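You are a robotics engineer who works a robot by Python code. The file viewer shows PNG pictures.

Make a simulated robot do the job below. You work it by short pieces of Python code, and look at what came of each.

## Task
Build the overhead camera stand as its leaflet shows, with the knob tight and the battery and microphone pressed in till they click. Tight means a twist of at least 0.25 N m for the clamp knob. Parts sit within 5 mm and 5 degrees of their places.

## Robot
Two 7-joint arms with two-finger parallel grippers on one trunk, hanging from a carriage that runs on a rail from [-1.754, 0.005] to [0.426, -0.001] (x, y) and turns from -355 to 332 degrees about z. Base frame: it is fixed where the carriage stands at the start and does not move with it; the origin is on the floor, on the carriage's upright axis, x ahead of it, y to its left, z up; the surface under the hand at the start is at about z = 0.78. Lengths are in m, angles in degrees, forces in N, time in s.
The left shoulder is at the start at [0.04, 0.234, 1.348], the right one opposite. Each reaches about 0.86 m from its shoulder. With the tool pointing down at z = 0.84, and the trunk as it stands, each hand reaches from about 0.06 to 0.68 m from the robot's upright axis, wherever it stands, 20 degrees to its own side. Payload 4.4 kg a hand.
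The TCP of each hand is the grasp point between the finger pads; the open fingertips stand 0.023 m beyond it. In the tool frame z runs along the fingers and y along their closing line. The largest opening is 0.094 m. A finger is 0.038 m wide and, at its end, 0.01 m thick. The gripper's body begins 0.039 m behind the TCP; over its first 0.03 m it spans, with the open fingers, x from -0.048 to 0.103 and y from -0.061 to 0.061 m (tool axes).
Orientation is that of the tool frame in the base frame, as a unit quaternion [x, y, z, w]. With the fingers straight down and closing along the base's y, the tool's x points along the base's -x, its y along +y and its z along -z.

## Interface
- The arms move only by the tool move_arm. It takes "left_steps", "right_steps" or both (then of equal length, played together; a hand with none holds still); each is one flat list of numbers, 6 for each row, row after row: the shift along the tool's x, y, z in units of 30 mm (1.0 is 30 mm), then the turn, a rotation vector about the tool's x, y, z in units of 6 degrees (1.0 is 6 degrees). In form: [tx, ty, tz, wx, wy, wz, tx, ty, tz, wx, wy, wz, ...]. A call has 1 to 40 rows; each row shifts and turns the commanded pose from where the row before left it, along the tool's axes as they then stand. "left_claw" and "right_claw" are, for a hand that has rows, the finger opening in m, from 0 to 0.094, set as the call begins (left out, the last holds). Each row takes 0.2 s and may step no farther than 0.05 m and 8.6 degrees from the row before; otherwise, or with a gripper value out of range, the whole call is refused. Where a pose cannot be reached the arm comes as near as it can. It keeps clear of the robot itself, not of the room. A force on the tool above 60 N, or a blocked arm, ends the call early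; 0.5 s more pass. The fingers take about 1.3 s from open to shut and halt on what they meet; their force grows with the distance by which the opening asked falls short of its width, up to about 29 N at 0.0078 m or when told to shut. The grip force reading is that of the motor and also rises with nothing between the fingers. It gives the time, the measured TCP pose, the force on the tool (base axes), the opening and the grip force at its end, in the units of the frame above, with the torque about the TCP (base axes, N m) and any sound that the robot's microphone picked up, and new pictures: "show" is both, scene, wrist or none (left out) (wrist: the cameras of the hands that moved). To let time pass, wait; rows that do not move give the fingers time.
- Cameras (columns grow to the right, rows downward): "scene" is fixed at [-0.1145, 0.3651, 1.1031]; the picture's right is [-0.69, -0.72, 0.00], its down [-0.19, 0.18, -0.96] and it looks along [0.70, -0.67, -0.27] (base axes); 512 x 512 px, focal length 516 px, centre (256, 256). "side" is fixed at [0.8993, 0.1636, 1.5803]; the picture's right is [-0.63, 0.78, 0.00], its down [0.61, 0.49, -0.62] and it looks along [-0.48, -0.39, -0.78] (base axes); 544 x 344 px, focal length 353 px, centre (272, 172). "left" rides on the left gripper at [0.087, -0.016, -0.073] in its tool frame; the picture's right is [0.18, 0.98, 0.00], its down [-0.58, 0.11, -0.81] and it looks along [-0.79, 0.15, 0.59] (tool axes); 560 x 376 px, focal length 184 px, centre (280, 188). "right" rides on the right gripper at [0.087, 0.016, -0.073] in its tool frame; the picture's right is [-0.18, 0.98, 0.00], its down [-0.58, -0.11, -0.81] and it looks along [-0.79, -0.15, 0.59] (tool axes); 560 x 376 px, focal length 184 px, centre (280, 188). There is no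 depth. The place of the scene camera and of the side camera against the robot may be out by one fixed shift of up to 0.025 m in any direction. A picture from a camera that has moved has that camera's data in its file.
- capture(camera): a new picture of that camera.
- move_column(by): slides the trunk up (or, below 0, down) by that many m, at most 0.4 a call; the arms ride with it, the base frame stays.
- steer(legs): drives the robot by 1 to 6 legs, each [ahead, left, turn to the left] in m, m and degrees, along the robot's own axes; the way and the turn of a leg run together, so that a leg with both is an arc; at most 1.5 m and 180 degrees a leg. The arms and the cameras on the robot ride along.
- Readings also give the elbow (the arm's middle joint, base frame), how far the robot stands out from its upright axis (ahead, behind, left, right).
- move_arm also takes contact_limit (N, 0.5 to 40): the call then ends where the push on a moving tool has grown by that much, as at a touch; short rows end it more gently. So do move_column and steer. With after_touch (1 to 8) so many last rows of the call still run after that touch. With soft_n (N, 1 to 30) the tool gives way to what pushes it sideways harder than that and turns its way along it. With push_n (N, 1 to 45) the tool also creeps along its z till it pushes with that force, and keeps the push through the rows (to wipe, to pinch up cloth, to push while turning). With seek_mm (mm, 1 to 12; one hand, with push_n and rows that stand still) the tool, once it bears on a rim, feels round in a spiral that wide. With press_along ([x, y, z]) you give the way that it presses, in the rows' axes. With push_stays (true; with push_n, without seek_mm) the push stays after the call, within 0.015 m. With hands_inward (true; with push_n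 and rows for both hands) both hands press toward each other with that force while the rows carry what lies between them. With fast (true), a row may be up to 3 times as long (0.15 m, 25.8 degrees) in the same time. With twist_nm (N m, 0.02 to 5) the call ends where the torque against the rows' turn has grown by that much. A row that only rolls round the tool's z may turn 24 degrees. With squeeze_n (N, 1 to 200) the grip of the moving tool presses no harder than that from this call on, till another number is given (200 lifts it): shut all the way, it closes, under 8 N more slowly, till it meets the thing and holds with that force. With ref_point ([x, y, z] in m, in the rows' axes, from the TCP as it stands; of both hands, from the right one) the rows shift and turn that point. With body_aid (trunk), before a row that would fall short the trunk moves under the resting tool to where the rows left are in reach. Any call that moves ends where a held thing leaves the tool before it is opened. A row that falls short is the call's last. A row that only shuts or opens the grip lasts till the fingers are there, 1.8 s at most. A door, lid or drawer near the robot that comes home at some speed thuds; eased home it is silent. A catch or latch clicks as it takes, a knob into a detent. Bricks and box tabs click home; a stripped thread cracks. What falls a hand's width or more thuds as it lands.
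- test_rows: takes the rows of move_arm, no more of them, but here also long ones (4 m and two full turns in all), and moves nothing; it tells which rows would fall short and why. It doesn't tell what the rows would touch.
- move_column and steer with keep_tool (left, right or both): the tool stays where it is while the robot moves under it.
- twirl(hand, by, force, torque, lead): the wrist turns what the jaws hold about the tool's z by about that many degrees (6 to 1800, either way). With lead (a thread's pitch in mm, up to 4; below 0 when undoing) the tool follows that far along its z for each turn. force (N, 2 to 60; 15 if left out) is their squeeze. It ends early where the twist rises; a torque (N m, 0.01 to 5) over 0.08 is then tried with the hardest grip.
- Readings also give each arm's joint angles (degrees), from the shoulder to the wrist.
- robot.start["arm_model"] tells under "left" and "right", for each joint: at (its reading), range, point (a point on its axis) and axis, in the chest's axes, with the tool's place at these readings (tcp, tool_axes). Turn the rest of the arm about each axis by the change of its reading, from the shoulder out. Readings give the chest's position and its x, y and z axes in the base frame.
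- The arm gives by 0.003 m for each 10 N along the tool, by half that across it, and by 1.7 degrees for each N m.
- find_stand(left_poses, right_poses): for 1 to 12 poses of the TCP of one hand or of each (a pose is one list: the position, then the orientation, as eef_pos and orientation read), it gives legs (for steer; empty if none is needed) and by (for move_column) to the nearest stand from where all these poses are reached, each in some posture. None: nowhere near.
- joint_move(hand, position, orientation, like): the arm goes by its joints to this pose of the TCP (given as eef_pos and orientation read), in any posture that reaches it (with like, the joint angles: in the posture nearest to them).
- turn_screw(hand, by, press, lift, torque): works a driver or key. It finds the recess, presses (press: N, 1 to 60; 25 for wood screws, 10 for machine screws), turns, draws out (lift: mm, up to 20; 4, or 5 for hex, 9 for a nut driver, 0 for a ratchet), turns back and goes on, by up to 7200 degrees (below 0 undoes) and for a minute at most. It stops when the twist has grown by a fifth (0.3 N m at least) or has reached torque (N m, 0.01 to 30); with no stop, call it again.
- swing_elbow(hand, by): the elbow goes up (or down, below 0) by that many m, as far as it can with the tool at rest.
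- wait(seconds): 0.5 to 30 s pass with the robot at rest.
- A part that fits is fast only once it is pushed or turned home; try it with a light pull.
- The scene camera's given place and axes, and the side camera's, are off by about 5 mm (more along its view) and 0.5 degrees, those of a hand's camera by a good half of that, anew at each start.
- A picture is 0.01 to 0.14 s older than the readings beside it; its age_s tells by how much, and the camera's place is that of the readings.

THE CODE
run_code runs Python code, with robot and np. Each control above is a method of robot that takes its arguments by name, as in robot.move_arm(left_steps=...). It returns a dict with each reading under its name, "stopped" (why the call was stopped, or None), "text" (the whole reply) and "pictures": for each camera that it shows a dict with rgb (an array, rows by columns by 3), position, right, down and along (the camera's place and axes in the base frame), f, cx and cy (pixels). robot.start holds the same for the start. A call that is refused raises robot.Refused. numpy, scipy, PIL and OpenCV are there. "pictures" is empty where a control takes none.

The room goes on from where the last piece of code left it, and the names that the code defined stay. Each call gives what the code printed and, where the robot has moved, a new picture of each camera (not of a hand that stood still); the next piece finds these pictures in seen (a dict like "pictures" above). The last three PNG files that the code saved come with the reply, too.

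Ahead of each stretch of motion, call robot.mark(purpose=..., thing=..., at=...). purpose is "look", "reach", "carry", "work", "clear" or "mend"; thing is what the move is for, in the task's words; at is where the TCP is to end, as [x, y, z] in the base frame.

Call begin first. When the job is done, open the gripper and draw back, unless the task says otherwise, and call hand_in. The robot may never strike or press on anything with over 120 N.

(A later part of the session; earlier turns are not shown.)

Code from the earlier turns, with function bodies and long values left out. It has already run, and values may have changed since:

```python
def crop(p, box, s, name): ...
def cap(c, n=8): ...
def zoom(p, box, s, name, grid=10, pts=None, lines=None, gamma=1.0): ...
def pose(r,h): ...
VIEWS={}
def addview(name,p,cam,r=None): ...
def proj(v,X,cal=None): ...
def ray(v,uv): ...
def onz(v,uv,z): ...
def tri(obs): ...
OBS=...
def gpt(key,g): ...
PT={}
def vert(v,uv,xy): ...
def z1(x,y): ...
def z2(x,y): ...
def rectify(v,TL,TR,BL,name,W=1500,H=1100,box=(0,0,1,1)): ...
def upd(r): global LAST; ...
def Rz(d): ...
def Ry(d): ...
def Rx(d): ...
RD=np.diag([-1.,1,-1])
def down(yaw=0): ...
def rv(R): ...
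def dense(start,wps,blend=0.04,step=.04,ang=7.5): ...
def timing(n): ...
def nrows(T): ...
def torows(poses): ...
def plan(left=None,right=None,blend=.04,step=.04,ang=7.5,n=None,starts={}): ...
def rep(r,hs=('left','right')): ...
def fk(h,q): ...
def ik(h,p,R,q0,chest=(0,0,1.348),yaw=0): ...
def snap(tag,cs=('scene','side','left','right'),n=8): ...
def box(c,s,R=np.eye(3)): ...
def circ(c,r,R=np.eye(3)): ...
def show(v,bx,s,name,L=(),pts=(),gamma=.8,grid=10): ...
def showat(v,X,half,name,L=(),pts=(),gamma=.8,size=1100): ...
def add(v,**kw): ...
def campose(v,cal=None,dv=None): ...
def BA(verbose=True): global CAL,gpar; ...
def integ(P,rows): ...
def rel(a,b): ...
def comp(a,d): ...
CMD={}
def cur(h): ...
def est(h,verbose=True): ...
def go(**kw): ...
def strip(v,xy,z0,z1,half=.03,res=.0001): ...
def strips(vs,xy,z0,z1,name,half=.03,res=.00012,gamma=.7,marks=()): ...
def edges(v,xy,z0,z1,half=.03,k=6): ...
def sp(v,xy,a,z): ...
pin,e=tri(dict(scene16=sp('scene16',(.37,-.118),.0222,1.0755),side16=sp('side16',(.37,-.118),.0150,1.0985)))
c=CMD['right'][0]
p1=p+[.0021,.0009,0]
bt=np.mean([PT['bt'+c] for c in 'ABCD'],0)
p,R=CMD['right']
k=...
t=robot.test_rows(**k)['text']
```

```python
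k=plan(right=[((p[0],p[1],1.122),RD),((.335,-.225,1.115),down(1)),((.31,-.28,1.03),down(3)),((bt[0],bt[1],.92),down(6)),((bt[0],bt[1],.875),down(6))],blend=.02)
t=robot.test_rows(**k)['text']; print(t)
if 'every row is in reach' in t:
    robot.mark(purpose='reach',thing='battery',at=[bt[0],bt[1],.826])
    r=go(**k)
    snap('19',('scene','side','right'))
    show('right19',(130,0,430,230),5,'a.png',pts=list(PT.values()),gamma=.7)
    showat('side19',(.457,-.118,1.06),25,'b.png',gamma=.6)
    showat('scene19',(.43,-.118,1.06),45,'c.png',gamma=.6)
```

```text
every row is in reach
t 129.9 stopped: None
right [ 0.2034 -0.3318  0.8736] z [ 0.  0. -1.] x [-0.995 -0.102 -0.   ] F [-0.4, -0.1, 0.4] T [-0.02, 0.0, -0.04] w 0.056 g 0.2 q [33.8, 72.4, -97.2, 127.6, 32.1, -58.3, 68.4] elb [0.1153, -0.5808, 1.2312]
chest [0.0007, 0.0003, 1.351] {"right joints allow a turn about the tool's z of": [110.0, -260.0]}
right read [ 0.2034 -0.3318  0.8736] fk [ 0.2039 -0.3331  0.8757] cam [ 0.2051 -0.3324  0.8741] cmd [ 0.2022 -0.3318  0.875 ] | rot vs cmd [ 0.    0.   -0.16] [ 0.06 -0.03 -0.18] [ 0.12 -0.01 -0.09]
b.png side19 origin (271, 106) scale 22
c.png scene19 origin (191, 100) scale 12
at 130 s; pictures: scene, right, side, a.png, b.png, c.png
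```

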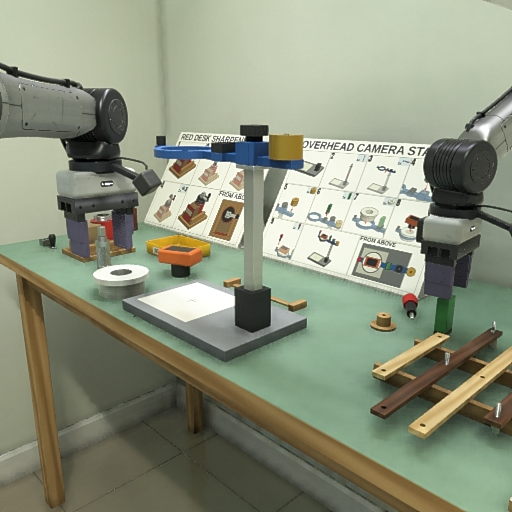

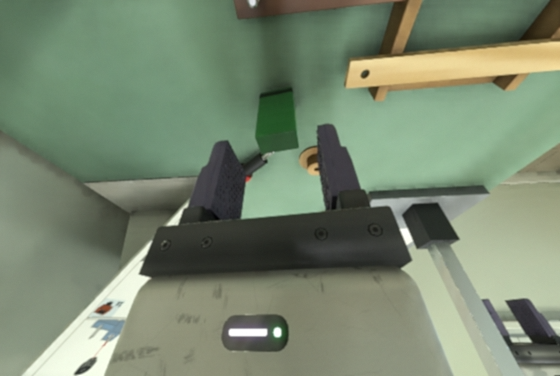

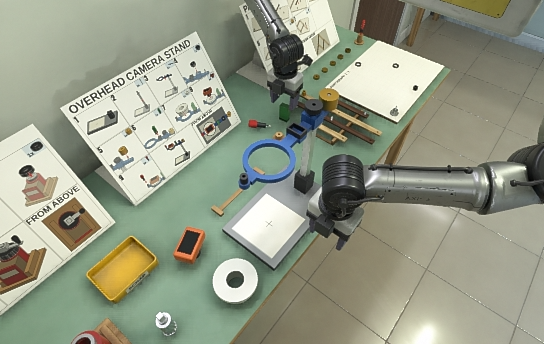

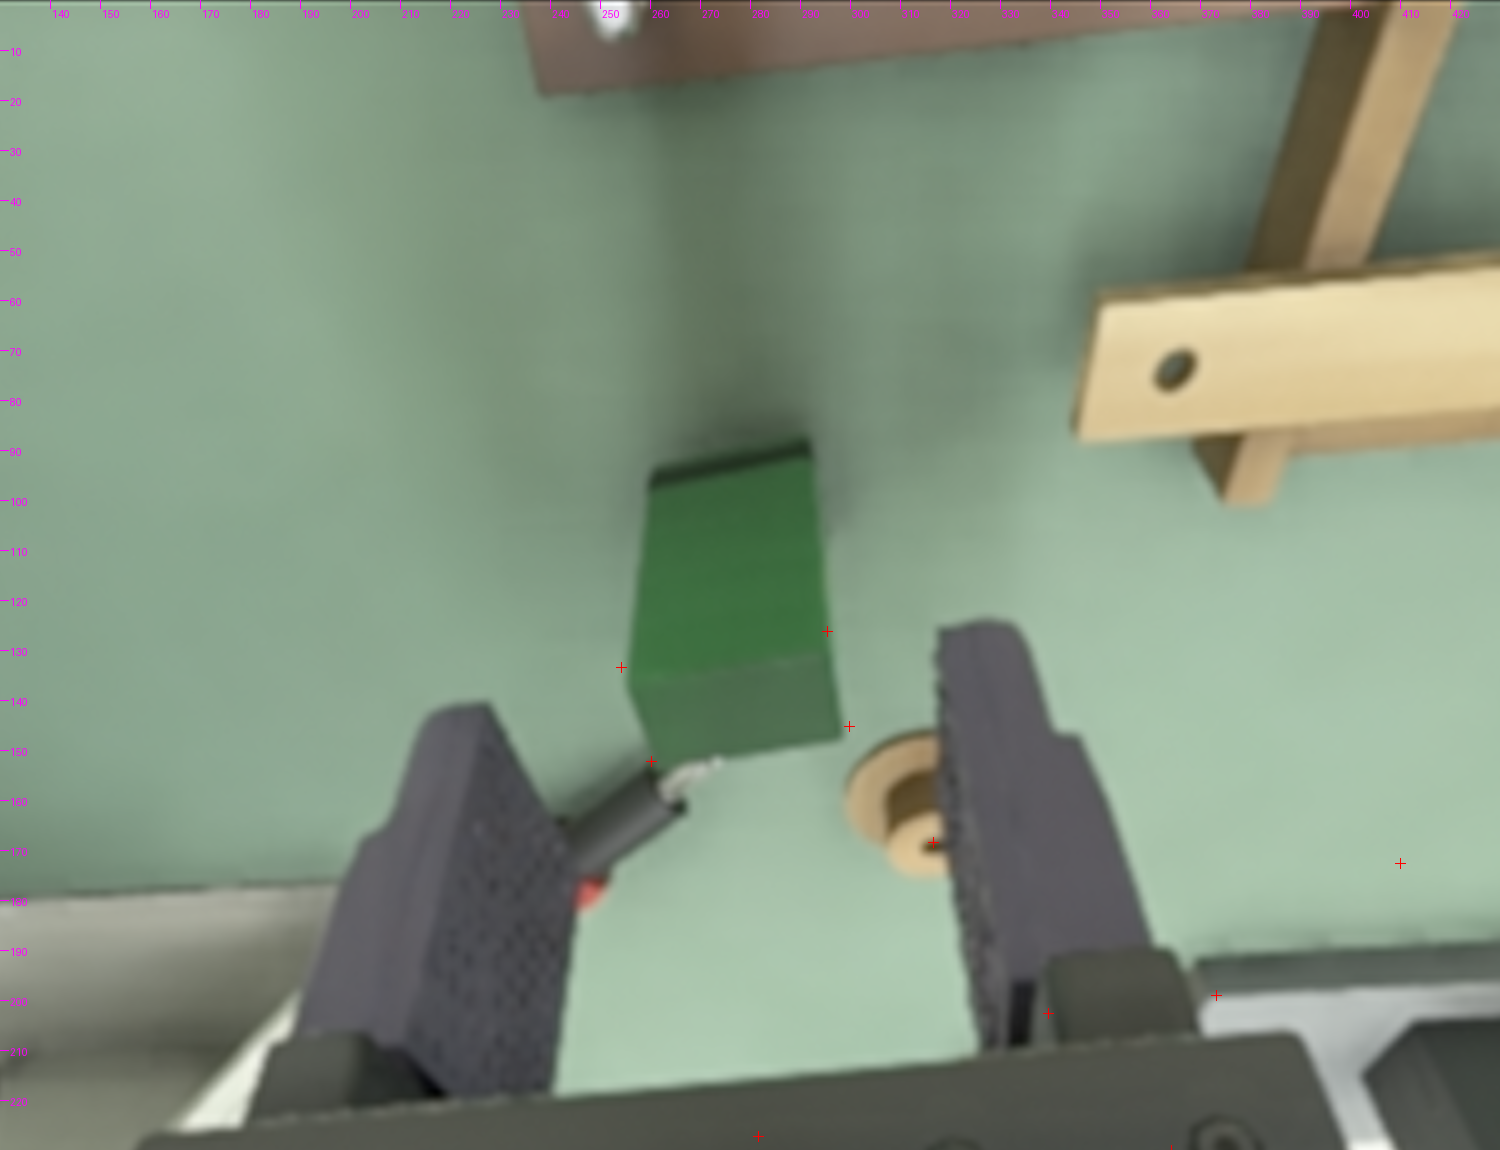

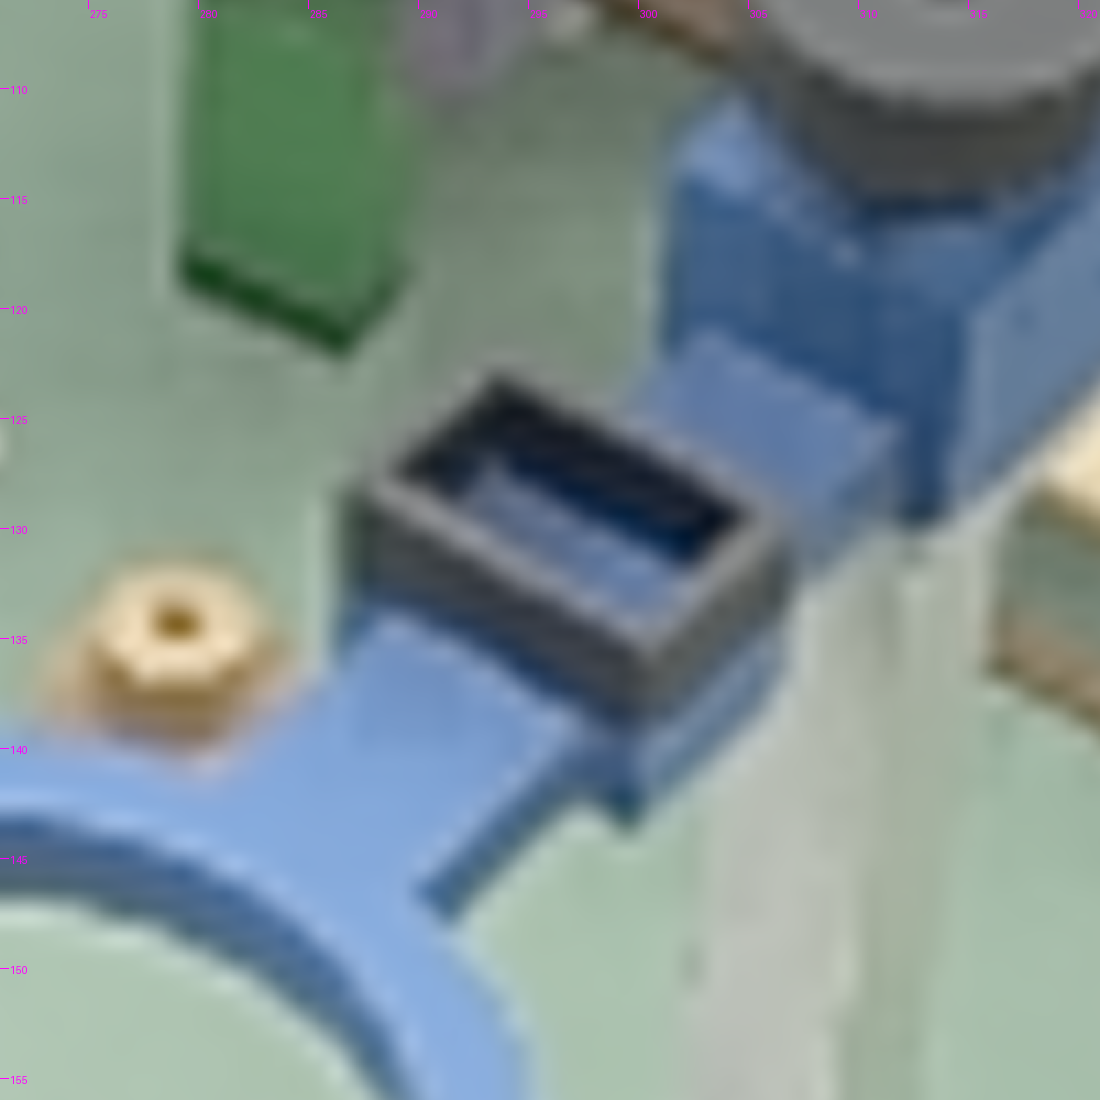

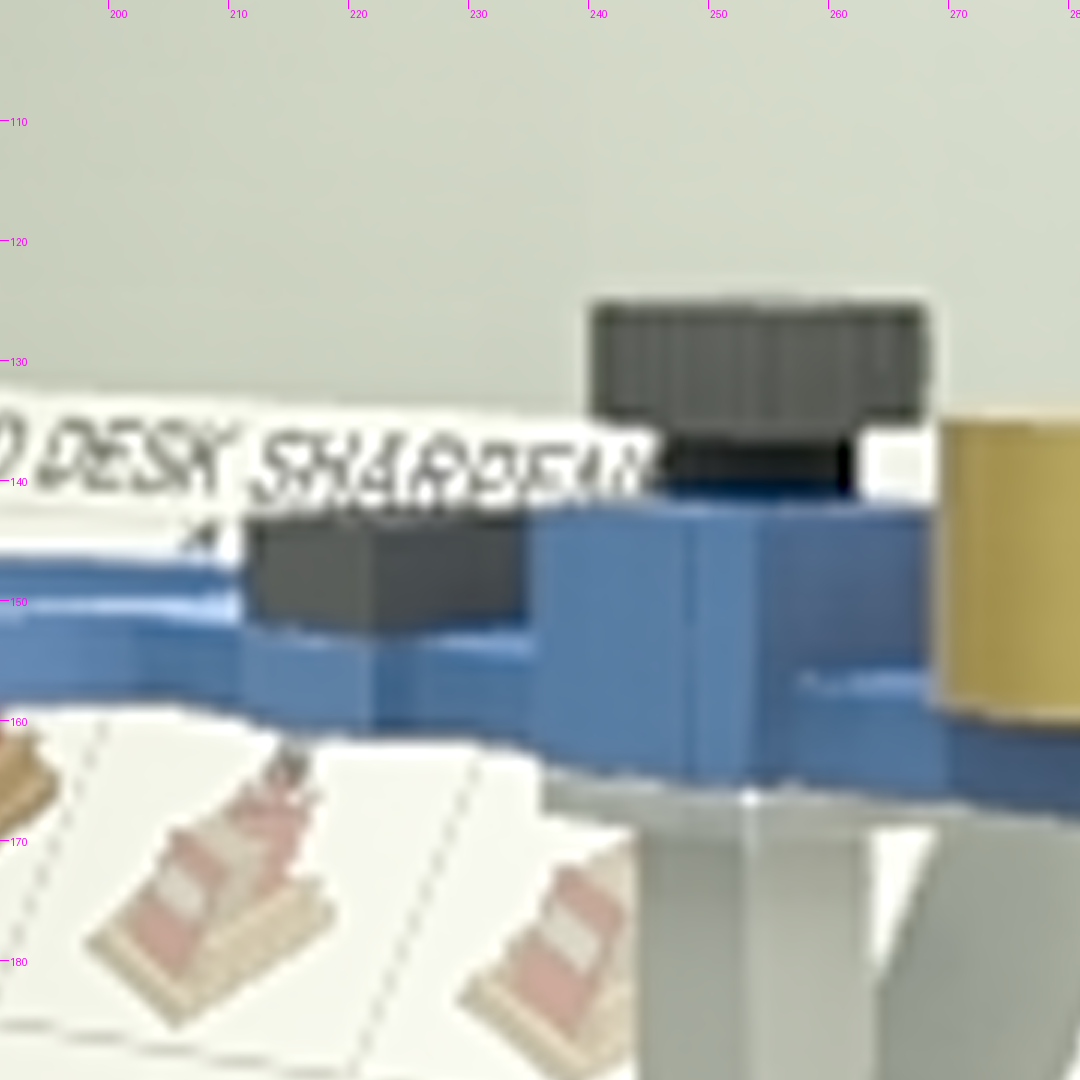

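```python
add('right19',btA=(255.2,137.2),btB=(295.8,130.2),btC=(298.6,147.6),btD=(261.2,153.8))
B=np.array([tri(OBS['bt'+c])[0] for c in 'ABCD']); print(B)
B=np.array([onz('right19',OBS['bt'+c]['right19'],B[:,2].mean()) for c in 'ABCD']); print(B,B.mean(0))
b0,b1=onz('right19',(260,94),.7805),onz('right19',(291.8,87.4),.7805); print(b0,b1)
yaws=[np.degrees(np.arctan2(-(v[0]),v[1])) for v in (B[1]-B[0],B[2]-B[3],b1-b0)]; print(yaws)
zs=lambda x,y:(271+x/22,106+y/22)
print('socket C',tri(dict(side19=zs(652,662),scene19=(211.1,142.7))),'B',tri(dict(side19=zs(800,518),scene19=(222,143))))
Q=np.array([onz('side19',zs(*u),1.0625) for u in [(497,367),(750,518),(650,622),(382,476)]]); print(Q,Q.mean(0))
bt=B.mean(0); yb=float(np.mean(yaws))
r=go(**plan(right=[((bt[0]-.002,bt[1]+.0005,.827),down(yb))],step=.02))
r=go(right_steps=[0]*6,right_claw=0.0)
Eb=est('right',False)
snap('20',('scene','side','right'))
show('right20',(200,60,360,230),7,'a.png',gamma=.6)
```

```text
[[ 0.1966 -0.3468  0.841 ]
 [ 0.1939 -0.3184  0.8402]
 [ 0.21   -0.3164  0.84  ]
 [ 0.213  -0.3454  0.8408]]
[[ 0.1976 -0.347   0.8405]
 [ 0.1943 -0.3183  0.8405]
 [ 0.2099 -0.3165  0.8405]
 [ 0.2136 -0.3454  0.8405]] [ 0.2039 -0.3318  0.8405]
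[ 0.1973 -0.3472  0.7805] [ 0.1941 -0.3185  0.7805]
[np.float64(6.599935592347254), np.float64(7.257685505409804), np.float64(6.442985466705071)]
socket C (array([ 0.464 , -0.1001,  1.0626]), array([-0. , -0.2, -0.1,  0.1])) B (array([ 0.4402, -0.1001,  1.0631]), array([-0.1, -0.3, -0.2,  0.1]))
[[ 0.4418 -0.1344  1.0625]
 [ 0.4433 -0.1035  1.0625]
 [ 0.4604 -0.1029  1.0625]
 [ 0.4606 -0.1341  1.0625]] [ 0.4515 -0.1187  1.0625]
t 131.2 stopped: None
right [ 0.2048 -0.3318  0.8259] z [-0.     0.002 -1.   ] x [-0.993 -0.12  -0.   ] F [0.6, 0.9, -0.3] T [0.0, 0.0, 0.01] w 0.056 g 0.0 q [32.2, 67.2, -99.4, 119.3, 29.4, -54.0, 68.9] elb [0.1304, -0.57, 1.1974]
chest [0.0008, 0.0002, 1.3511] {"right joints allow a turn about the tool's z of": [200.0, -270.0]}
right read [ 0.2048 -0.3318  0.8259] fk [ 0.2049 -0.3315  0.8274] cam [ 0.2057 -0.3313  0.826 ] cmd [ 0.2019 -0.3313  0.827 ] | rot vs cmd [0.11 0.01 0.11] [ 0.07 -0.07 -0.01] [-0.08 -0.    0.  ]
t 132.1 stopped: None
right [ 0.2047 -0.3317  0.8255] z [-0.     0.002 -1.   ] x [-0.993 -0.12  -0.   ] F [0.0, -0.9, 0.6] T [0.0, 0.01, 0.0] w 0.0294 g 28.6 q [32.1, 67.1, -99.4, 119.3, 29.4, -54.0, 68.9] elb [0.1291, -0.5676, 1.1984]
chest [0.0007, 0.0003, 1.3511] {'left_mean force': [0.1, 0.17, -0.15], 'right_mean force': [-0.11, -0.06, -0.06], "right joints allow a turn about the tool's z of": [200.0, -270.0]}
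right read [ 0.2047 -0.3317  0.8255] fk [ 0.2039 -0.3305  0.8269] cam [ 0.2057 -0.3312  0.8256] cmd [ 0.2019 -0.3313  0.827 ] | rot vs cmd [0.11 0.01 0.11] [0.16 0.04 0.04] [-0.09 -0.01 -0.01]
at 132 s; pictures: scene, right, side, a.png
```

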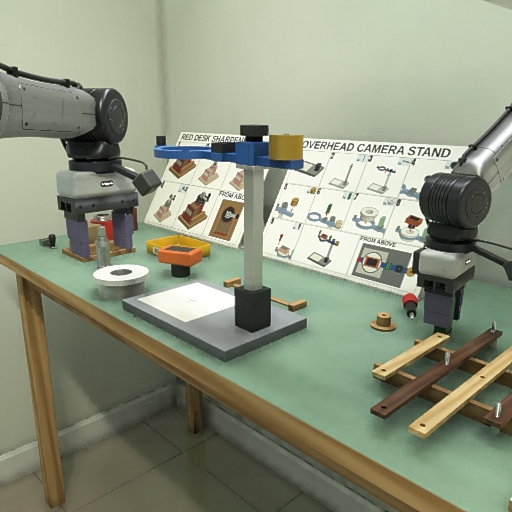

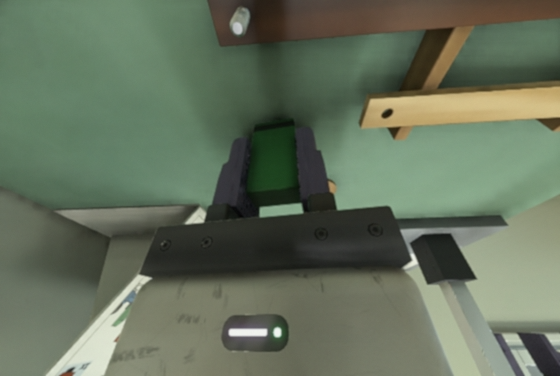

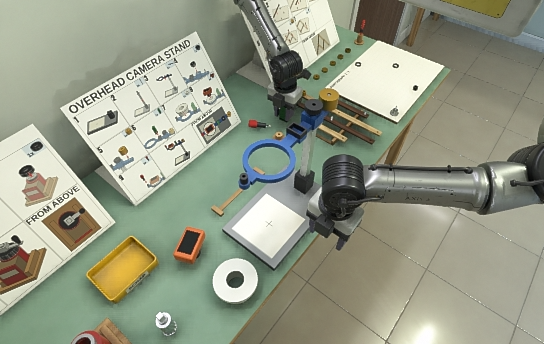

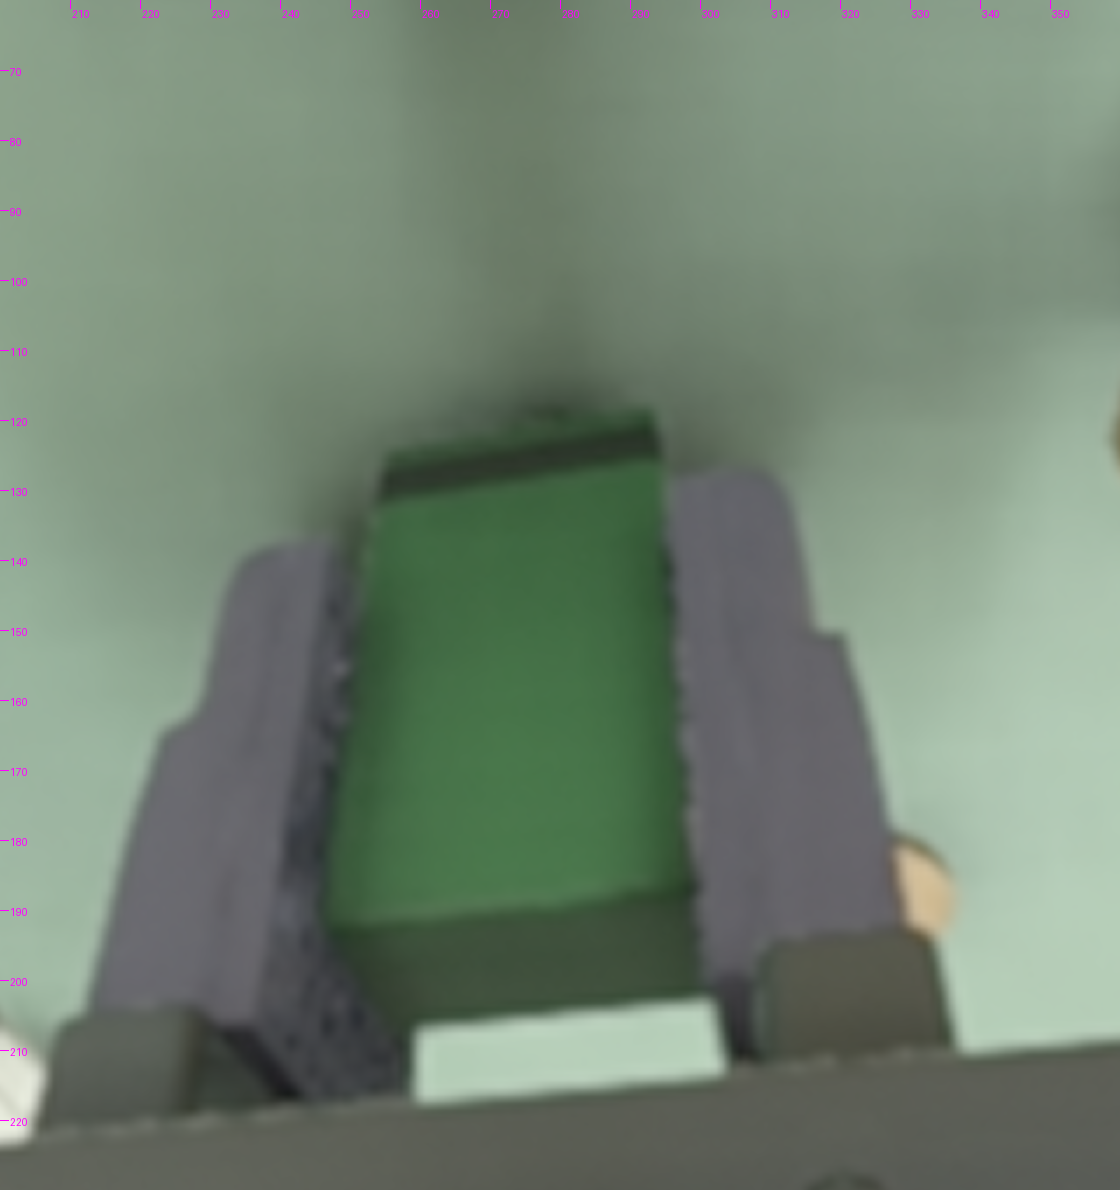

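```python
print([onz('rightT',(200+x/7,60+y/7),z) for x,y,z in[(386,452,.046),(654,408,.046),(327,928,-.0145),(695,888,-.0145)]])
c=CMD['right'][0]; BS=np.array([.452,-.1185])
k=plan(right=[((c[0],c[1],.88),down(yb)),((.41,-.25,1.11),down(1)),((BS[0]+.0007,BS[1],1.14),RD),((BS[0]+.0007,BS[1],1.116),RD)],blend=.03)
t=robot.test_rows(**k)['text']; print(t)
if 'every row is in reach' in t:
    robot.mark(purpose='carry',thing='battery',at=[BS[0],BS[1],1.10])
    r=go(**k)
    snap('21',('scene','side','right'))
    strips(['scene21','side21','right21'],BS,1.03,1.12,'a.png',half=.03,gamma=.5)
    show('right21',(230,90,320,160),14,'b.png',gamma=.5)
```

```text
[array([ 0.0108, -0.0144,  0.046 ]), array([0.0106, 0.0141, 0.046 ]), array([ 0.0098, -0.0145, -0.0145]), array([ 0.0096,  0.0143, -0.0145])]
every row is in reach
t 135.7 stopped: None
right [ 0.4532 -0.1186  1.1149] z [ 0.004  0.004 -1.   ] x [-1.     0.    -0.004] F [0.7, 1.2, -0.1] T [-0.02, 0.02, 0.03] w 0.0294 g 29.3 q [70.8, 35.6, -78.9, 114.1, 75.5, -95.8, 76.1] elb [0.3476, -0.4257, 1.2513]
chest [-0.0004, -0.0011, 1.3503] {"right joints allow a turn about the tool's z of": [100.0, -250.0]}
right read [ 0.4532 -0.1186  1.1149] fk [ 0.4525 -0.1205  1.1148] cam [ 0.455  -0.1185  1.1158] cmd [ 0.4527 -0.1185  1.116 ] | rot vs cmd [ 0.23 -0.23  0.  ] [ 0.11 -0.18  0.12] [ 0.07 -0.29  0.04]
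scene21 right = [-0.654 -0.757]
side21 right = [-0.543  0.84 ]
right21 right = [-0.215 -0.977]
at 136 s; pictures: scene, right, side, a.png, b.png
```

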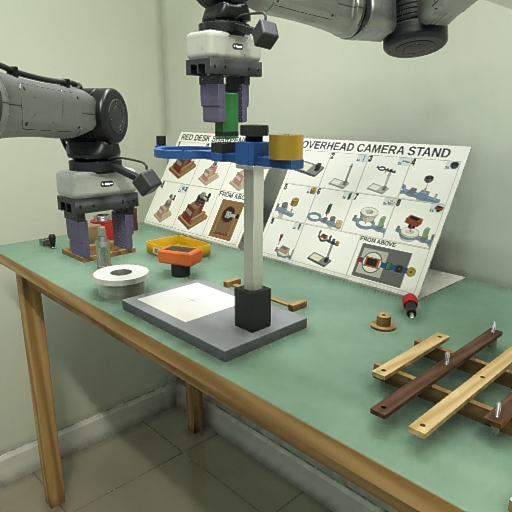

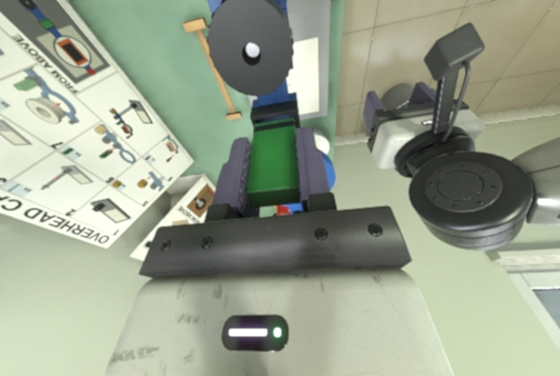

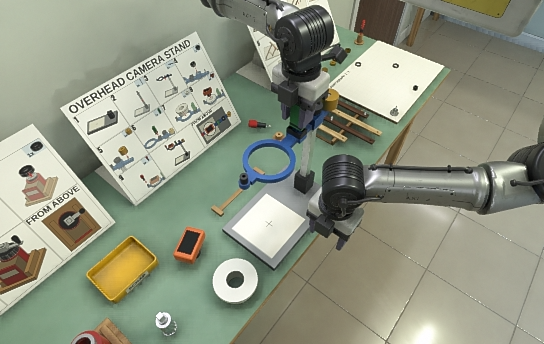

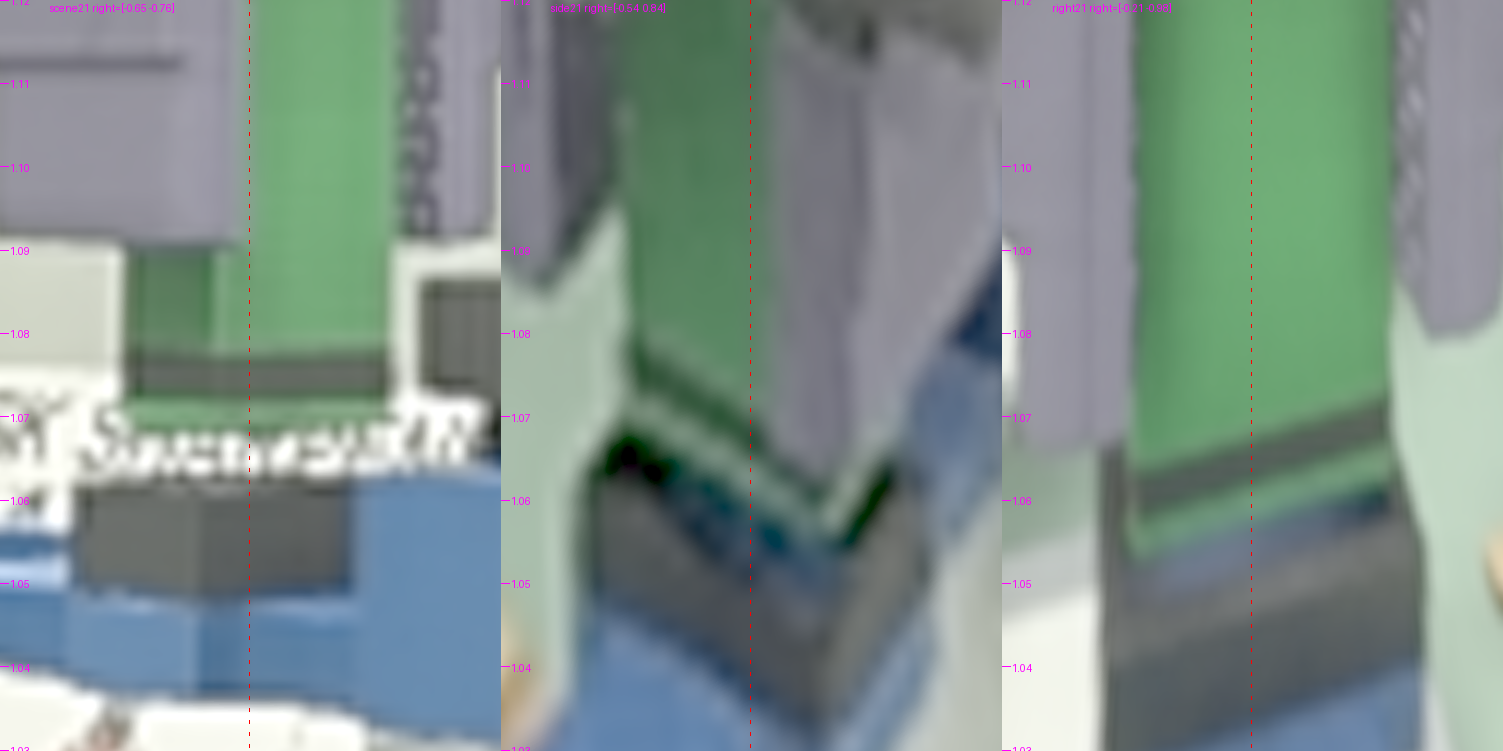

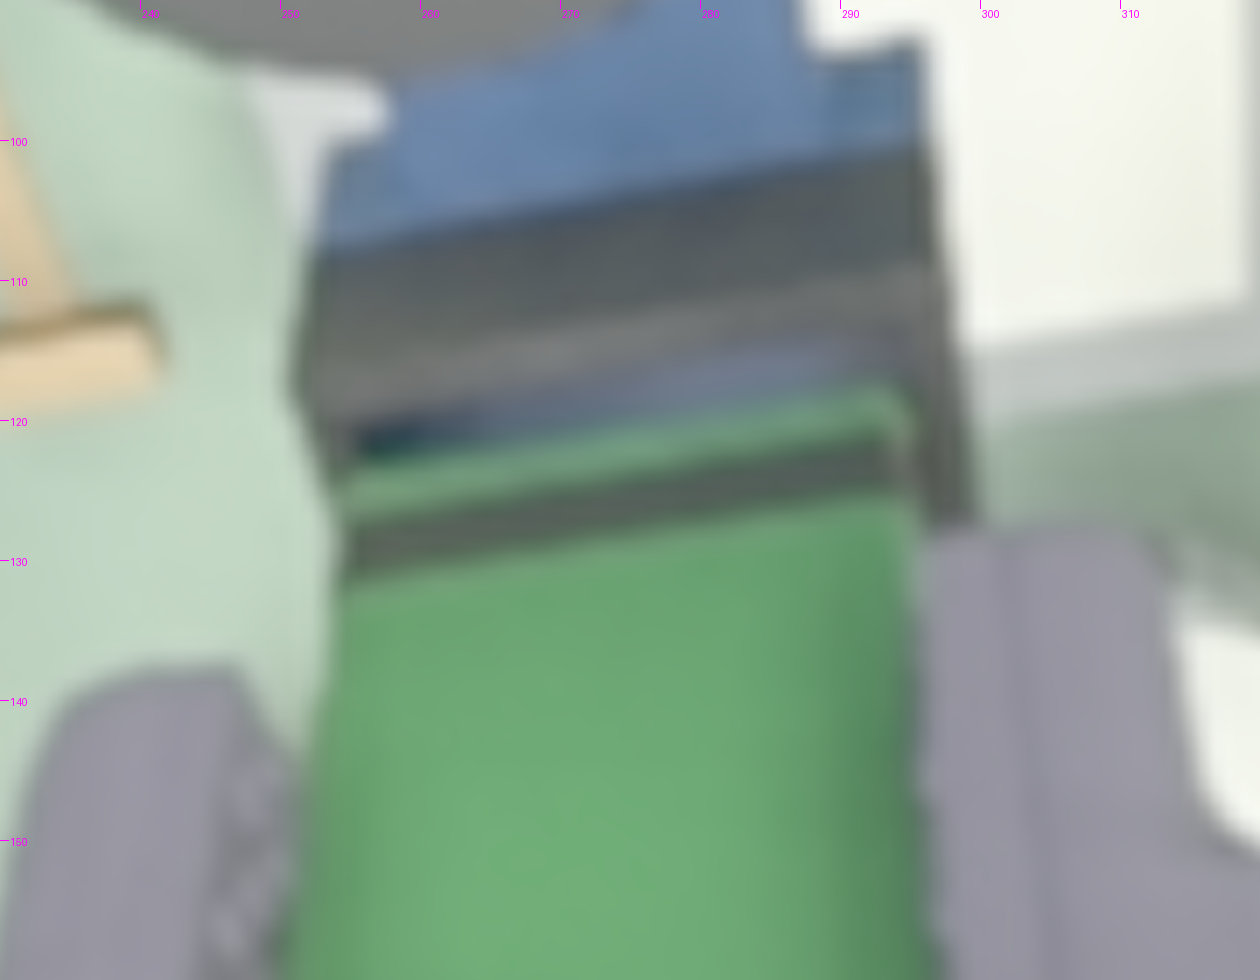

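```python
print([onz('rightT',(230+x/14,90+y/14),z) for x,y,z in[(345,428,.0525),(905,325,.0525),(291,385,.0525),(945,258,.0525),(340,478,.046),(895,380,.046)]])
p,R=CMD['right']; p1=p+[.0017,0,-.002]
r=go(**plan(right=[(p1,R),(p1+[0,0,-.018],R)],step=.003,blend=.0008),contact_limit=4)
snap('22',('scene','side','right'))
strips(['scene22','side22','right22'],BS,1.03,1.12,'a.png',half=.03,gamma=.5)
```

```text
[array([ 0.01  , -0.0155,  0.0525]), array([0.0103, 0.0153, 0.0525]), array([ 0.0131, -0.0176,  0.0525]), array([0.0137, 0.0178, 0.0525]), array([ 0.0113, -0.0149,  0.046 ]), array([0.0114, 0.0146, 0.046 ])]
t 137.7 stopped: stopped in row 7 (right hand): the force on the tool changed by as much as was asked; the commanded pose now lies on the row's line, as far along as the tool got
right [ 0.4555 -0.1184  1.1029] z [ 0.002  0.004 -1.   ] x [-1.    -0.002 -0.002] F [-0.8, -0.4, -2.6] T [-0.03, 0.06, 0.01] w 0.0294 g 28.5 q [70.8, 35.5, -80.4, 113.3, 74.9, -94.2, 75.7] elb [0.3453, -0.4278, 1.2508]
chest [-0.0, -0.0006, 1.3503] {"right joints allow a turn about the tool's z of": [100.0, -250.0], 'stopped in row 7 (right hand)': "the force on the tool changed by as much as was asked; the commanded pose now lies on the row's line, as far along as the tool got"}
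right read [ 0.4555 -0.1184  1.1029] fk [ 0.4547 -0.119   1.1049] cam [ 0.4555 -0.1192  1.1041] cmd [ 0.4544 -0.1185  1.096 ] | rot vs cmd [ 0.23 -0.11  0.11] [ 0.22 -0.14  0.19] [ 0.1  -0.09  0.15]
scene22 right = [-0.654 -0.757]
side22 right = [-0.543  0.84 ]
right22 right = [-0.206 -0.978]
at 138 s; pictures: scene, right, side, a.png
```

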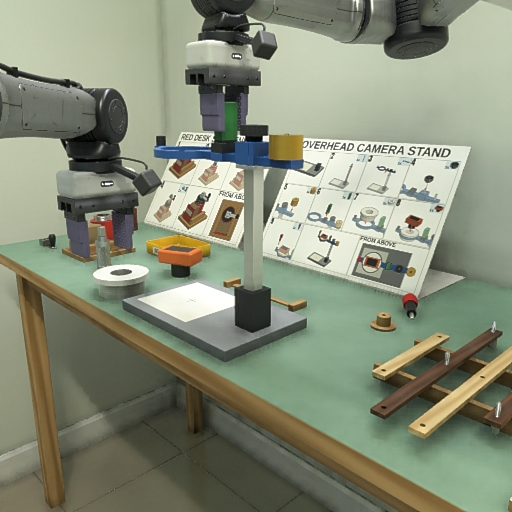

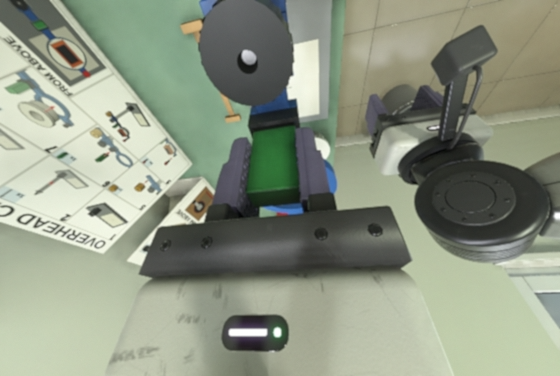

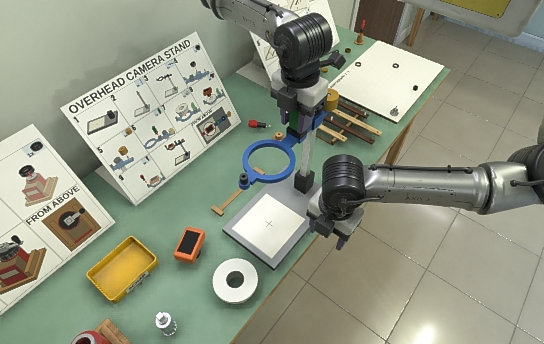

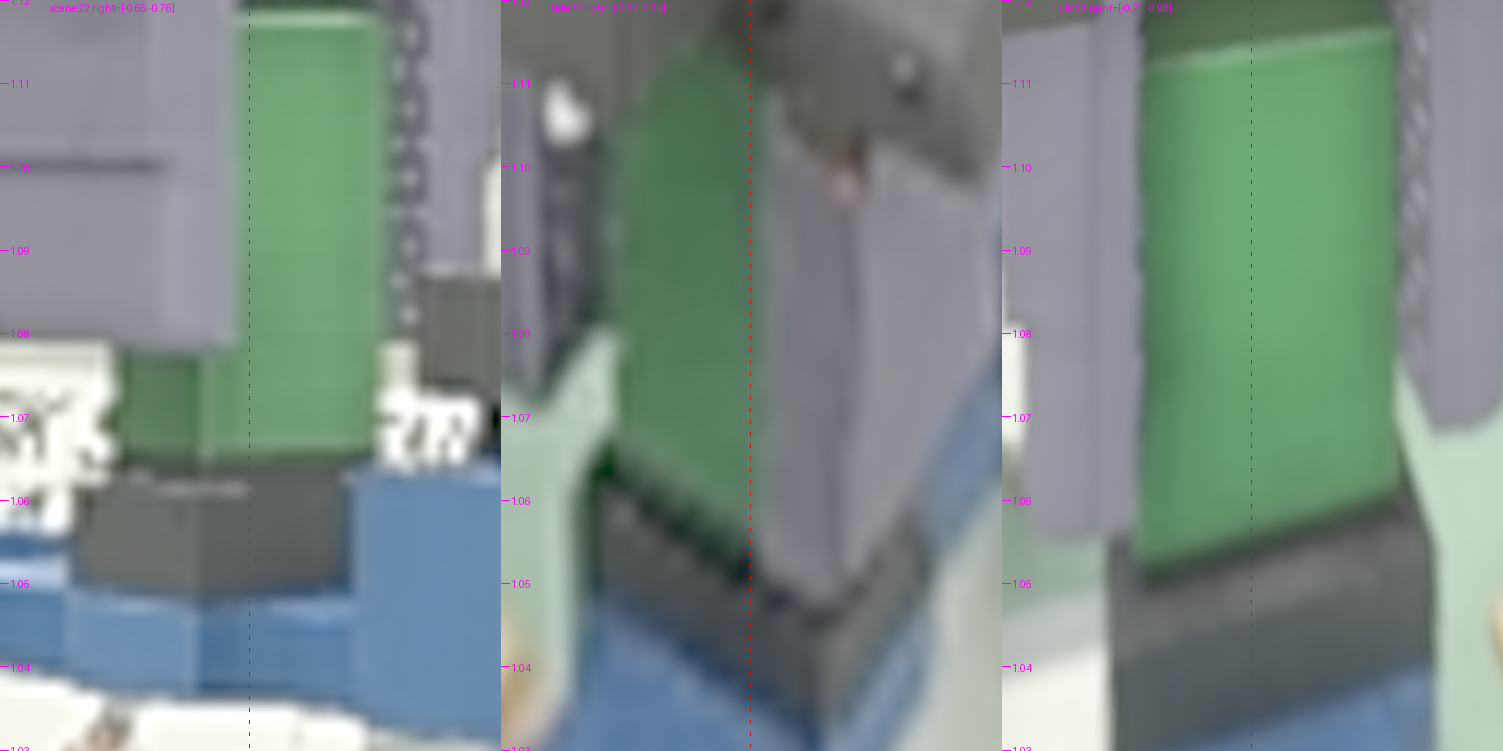

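```python
robot.mark(purpose='work',thing='battery',at=[.455,-.1185,1.096])
r=go(right_steps=[0]*6*8,push_n=18)
print(r['text'][-400:])
snap('23',('scene','side','right'))
strips(['scene23','side23','right23'],BS,1.03,1.12,'a.png',half=.03,gamma=.5)
```

```text
t 139.4 stopped: None
right [ 0.459  -0.118   1.0948] z [ 0.006  0.    -1.   ] x [-1.    -0.004 -0.006] F [0.7, 0.0, 19.8] T [-0.05, 0.19, 0.0] w 0.0294 g 29.2 q [69.9, 35.3, -80.8, 112.6, 73.6, -93.6, 75.3] elb [0.3482, -0.4245, 1.2464]
chest [0.0007, -0.0008, 1.3492] {'left_mean force': [-0.04, -0.13, 0.02], 'right_mean force': [0.84, 0.19, 10.21], "right joints allow a turn about the tool's z of": [100.0, -250.0], 'heard': 'snap'}
right read [ 0.459  -0.118   1.0948] fk [ 0.4575 -0.1192  1.0946] cam [ 0.4584 -0.1171  1.0945] cmd [ 0.4552 -0.1189  1.104 ] | rot vs cmd [-0.18 -0.23  0.08] [-0.13 -0.28 -0.03] [-0.2  -0.2   0.18]
, -80.8, 112.6, 73.6, -93.6, 75.3]
right_elbow: [0.3482, -0.4245, 1.2464]
right joints allow a turn about the tool's z of: [100.0, -250.0]
trunk travel left (down, up): [-0.487, 0.283]
robot x, y, heading: [0.0009, -0.0026, -0.1]
stands out: [0.594, 0.094, 0.378, 0.495]
chest position: [0.0007, -0.0008, 1.3492]
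chest axes: [[1.0, 0.0, 0.001], [0.0, 1.0, -0.0003], [-0.001, 0.0003, 1.0]]
heard: snap
scene23 right = [-0.654 -0.757]
side23 right = [-0.543  0.84 ]
right23 right = [-0.234 -0.972]
at 139 s; pictures: scene, right, side, a.png
```

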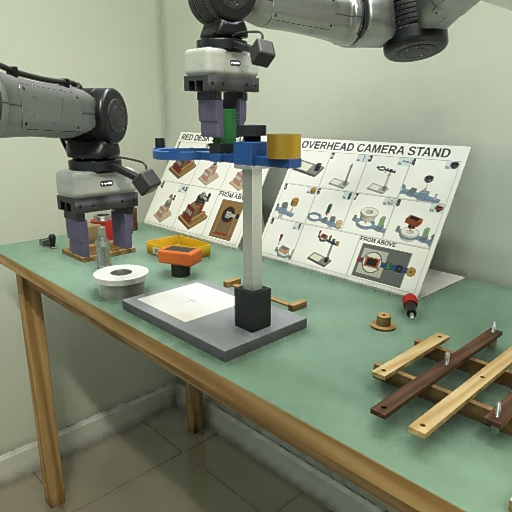

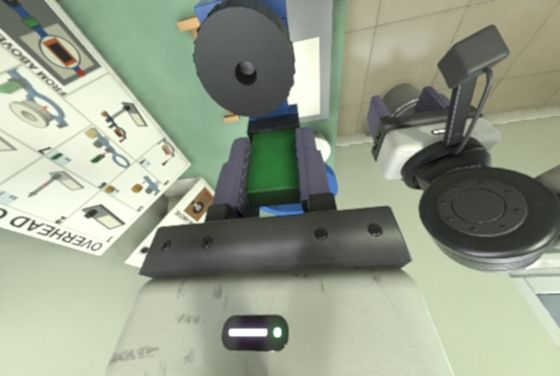

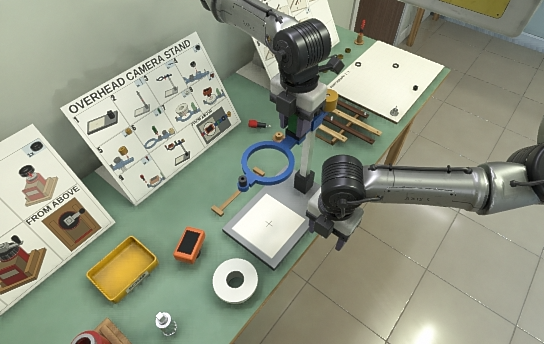

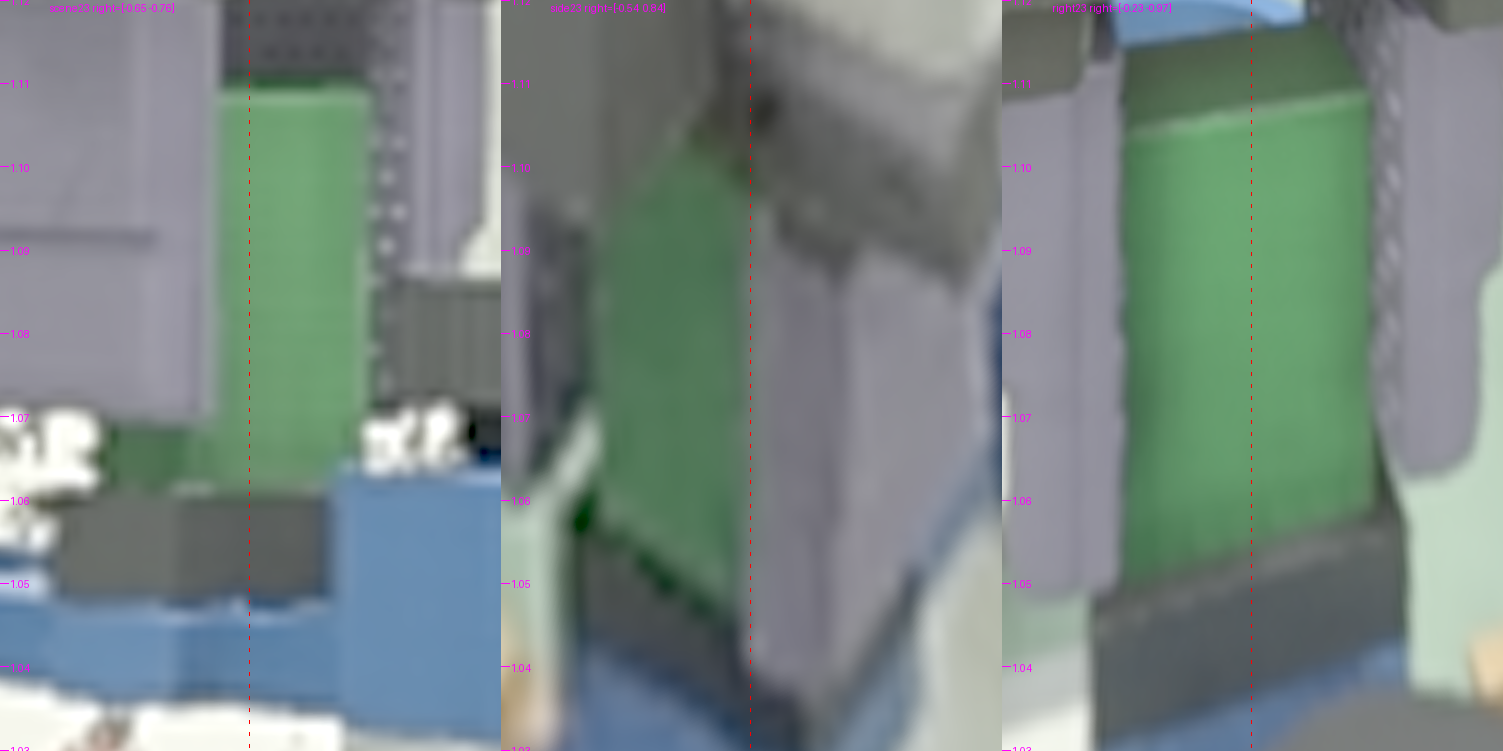

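```python
r=upd(robot.wait(seconds=0.5)); rep(r,['right']); est('right')
f0=r['right_force'][2]
p,R=CMD['right']
r=go(**plan(right=[(p+[0,0,.003+max(f0,0)*.0003],R)],step=.001),contact_limit=max(f0,0)+3)
snap('24',('scene','side','right'))
strips(['scene24','side24','right24'],BS,1.03,1.12,'a.png',half=.03,gamma=.5)
```

```text
t 139.9 stopped: None
right [ 0.4593 -0.1179  1.0947] z [ 0.006  0.    -1.   ] x [-1.    -0.004 -0.006] F [1.8, 0.0, 18.1] T [-0.08, 0.11, 0.01] w 0.0294 g 29.0 q [69.9, 35.3, -80.8, 112.6, 73.7, -93.6, 75.2] elb [0.344, -0.4243, 1.2409]
chest [0.0008, -0.0007, 1.3491] {'left_mean force': [0.38, -0.06, 0.0], 'right_mean force': [1.31, -0.24, 18.25]}
right read [ 0.4593 -0.1179  1.0947] fk [ 0.4574 -0.119   1.0946] cam [ 0.4586 -0.1171  1.0944] cmd [ 0.4583 -0.1181  1.0947] | rot vs cmd [-0.01  0.01 -0.  ] [0.06 0.05 0.  ] [-0.03  0.08  0.1 ]
t 142.3 stopped: None
right [ 0.4569 -0.1175  1.0946] z [ 0.004  0.002 -1.   ] x [-1.    -0.002 -0.004] F [0.1, -0.3, 2.8] T [0.04, -0.05, 0.0] w 0.0294 g 28.9 q [69.9, 35.3, -80.7, 112.8, 73.8, -93.9, 75.4] elb [0.344, -0.4243, 1.2409]
chest [0.0, -0.0006, 1.3502] {"right joints allow a turn about the tool's z of": [100.0, -250.0]}
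right read [ 0.4569 -0.1175  1.0946] fk [ 0.4552 -0.119   1.0961] cam [ 0.4569 -0.1173  1.0959] cmd [ 0.4583 -0.1181  1.1031] | rot vs cmd [ 0.1   0.12 -0.12] [-0.06  0.19 -0.03] [-0.17  0.02 -0.05]
scene24 right = [-0.654 -0.757]
side24 right = [-0.543  0.84 ]
right24 right = [-0.233 -0.972]
at 142 s; pictures: scene, side, a.png
```

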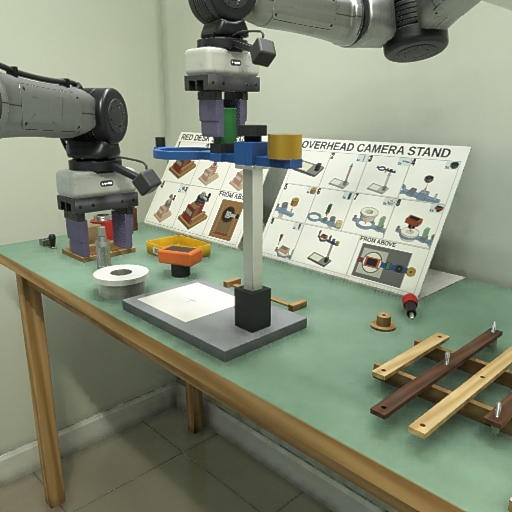

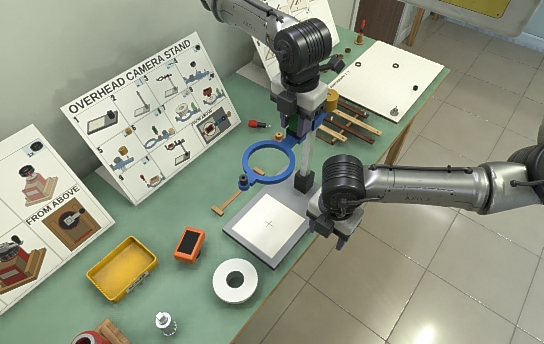

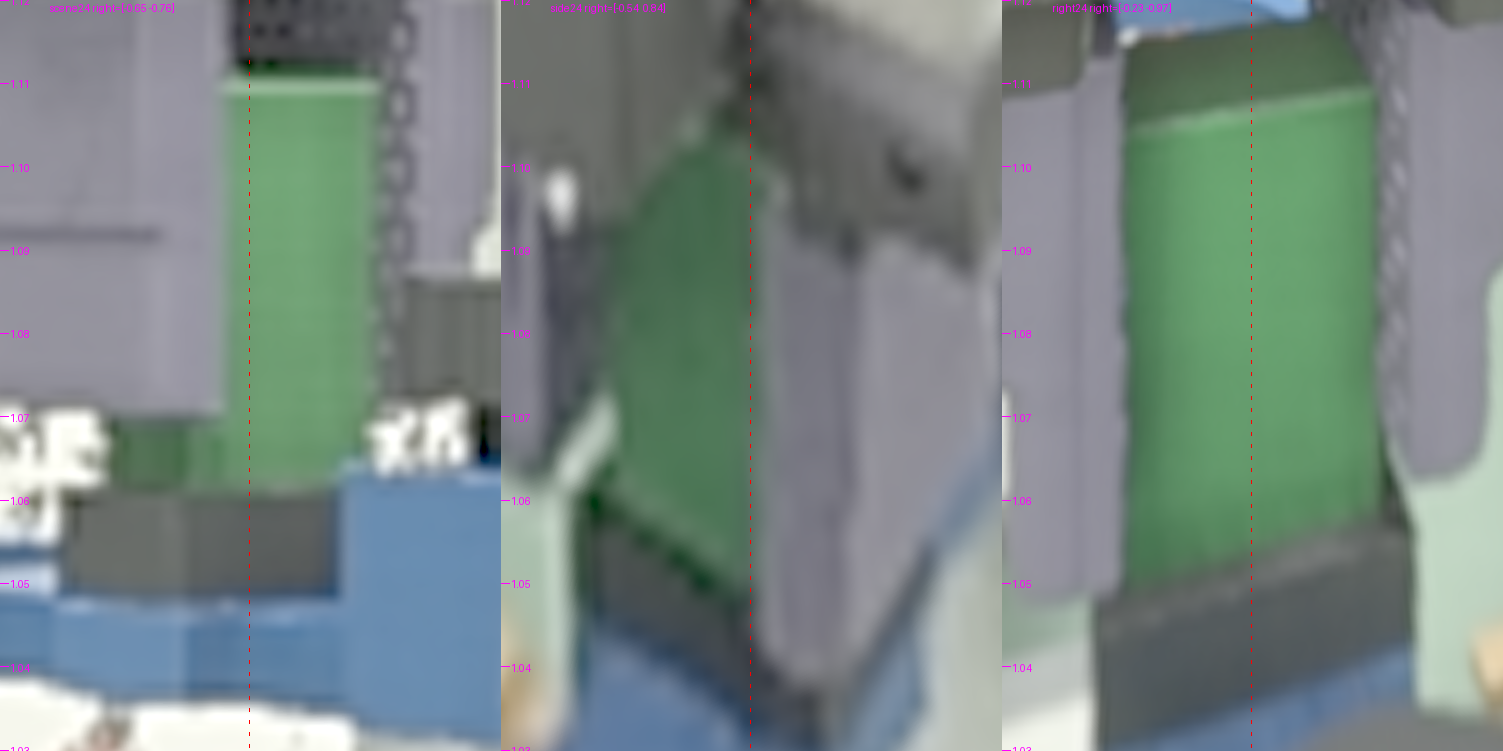

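```python
e=est('right',False); CMD['right']=(e[0]-[0,0,.0014],e[1])
r=go(right_steps=[0,0,-.001/.03,0,0,0]*3+[0]*12,contact_limit=7)
snap('25',('scene','side','right'))
strips(['scene25','side25','right25'],BS,1.03,1.12,'a.png',half=.03,gamma=.5)
rg=PT['ring']
showat('left16',rg,45,'b.png',L=circ(rg,.05)+circ(rg,.02))
showat('side0',rg,30,'c.png',L=circ(rg,.05)+circ(rg,.02))
```

```text
t 143.5 stopped: None
right [ 0.4542 -0.1179  1.0962] z [ 0.002  0.    -1.   ] x [-1.    -0.004 -0.002] F [-0.7, 0.7, -4.4] T [0.01, -0.05, -0.01] w 0.0294 g 28.8 q [70.0, 35.4, -80.6, 113.0, 74.0, -94.1, 75.6] elb [0.3452, -0.4259, 1.2453]
chest [-0.0003, 0.0006, 1.3494] {'left_mean force': [-0.02, 0.02, 0.09], 'right_mean force': [-0.72, -0.17, -5.05], "right joints allow a turn about the tool's z of": [100.0, -250.0]}
right read [ 0.4542 -0.1179  1.0962] fk [ 0.4541 -0.1183  1.0966] cam [ 0.456  -0.1185  1.0957] cmd [ 0.4563 -0.1179  1.0971] | rot vs cmd [0.03 0.13 0.06] [-0.06  0.17 -0.08] [-0.14  0.18 -0.05]
scene25 right = [-0.654 -0.757]
side25 right = [-0.543  0.84 ]
right25 right = [-0.22  -0.976]
b.png left16 origin (146, 133) scale 12
c.png side0 origin (205, 249) scale 18
at 144 s; pictures: scene, side, a.png, b.png, c.png
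```

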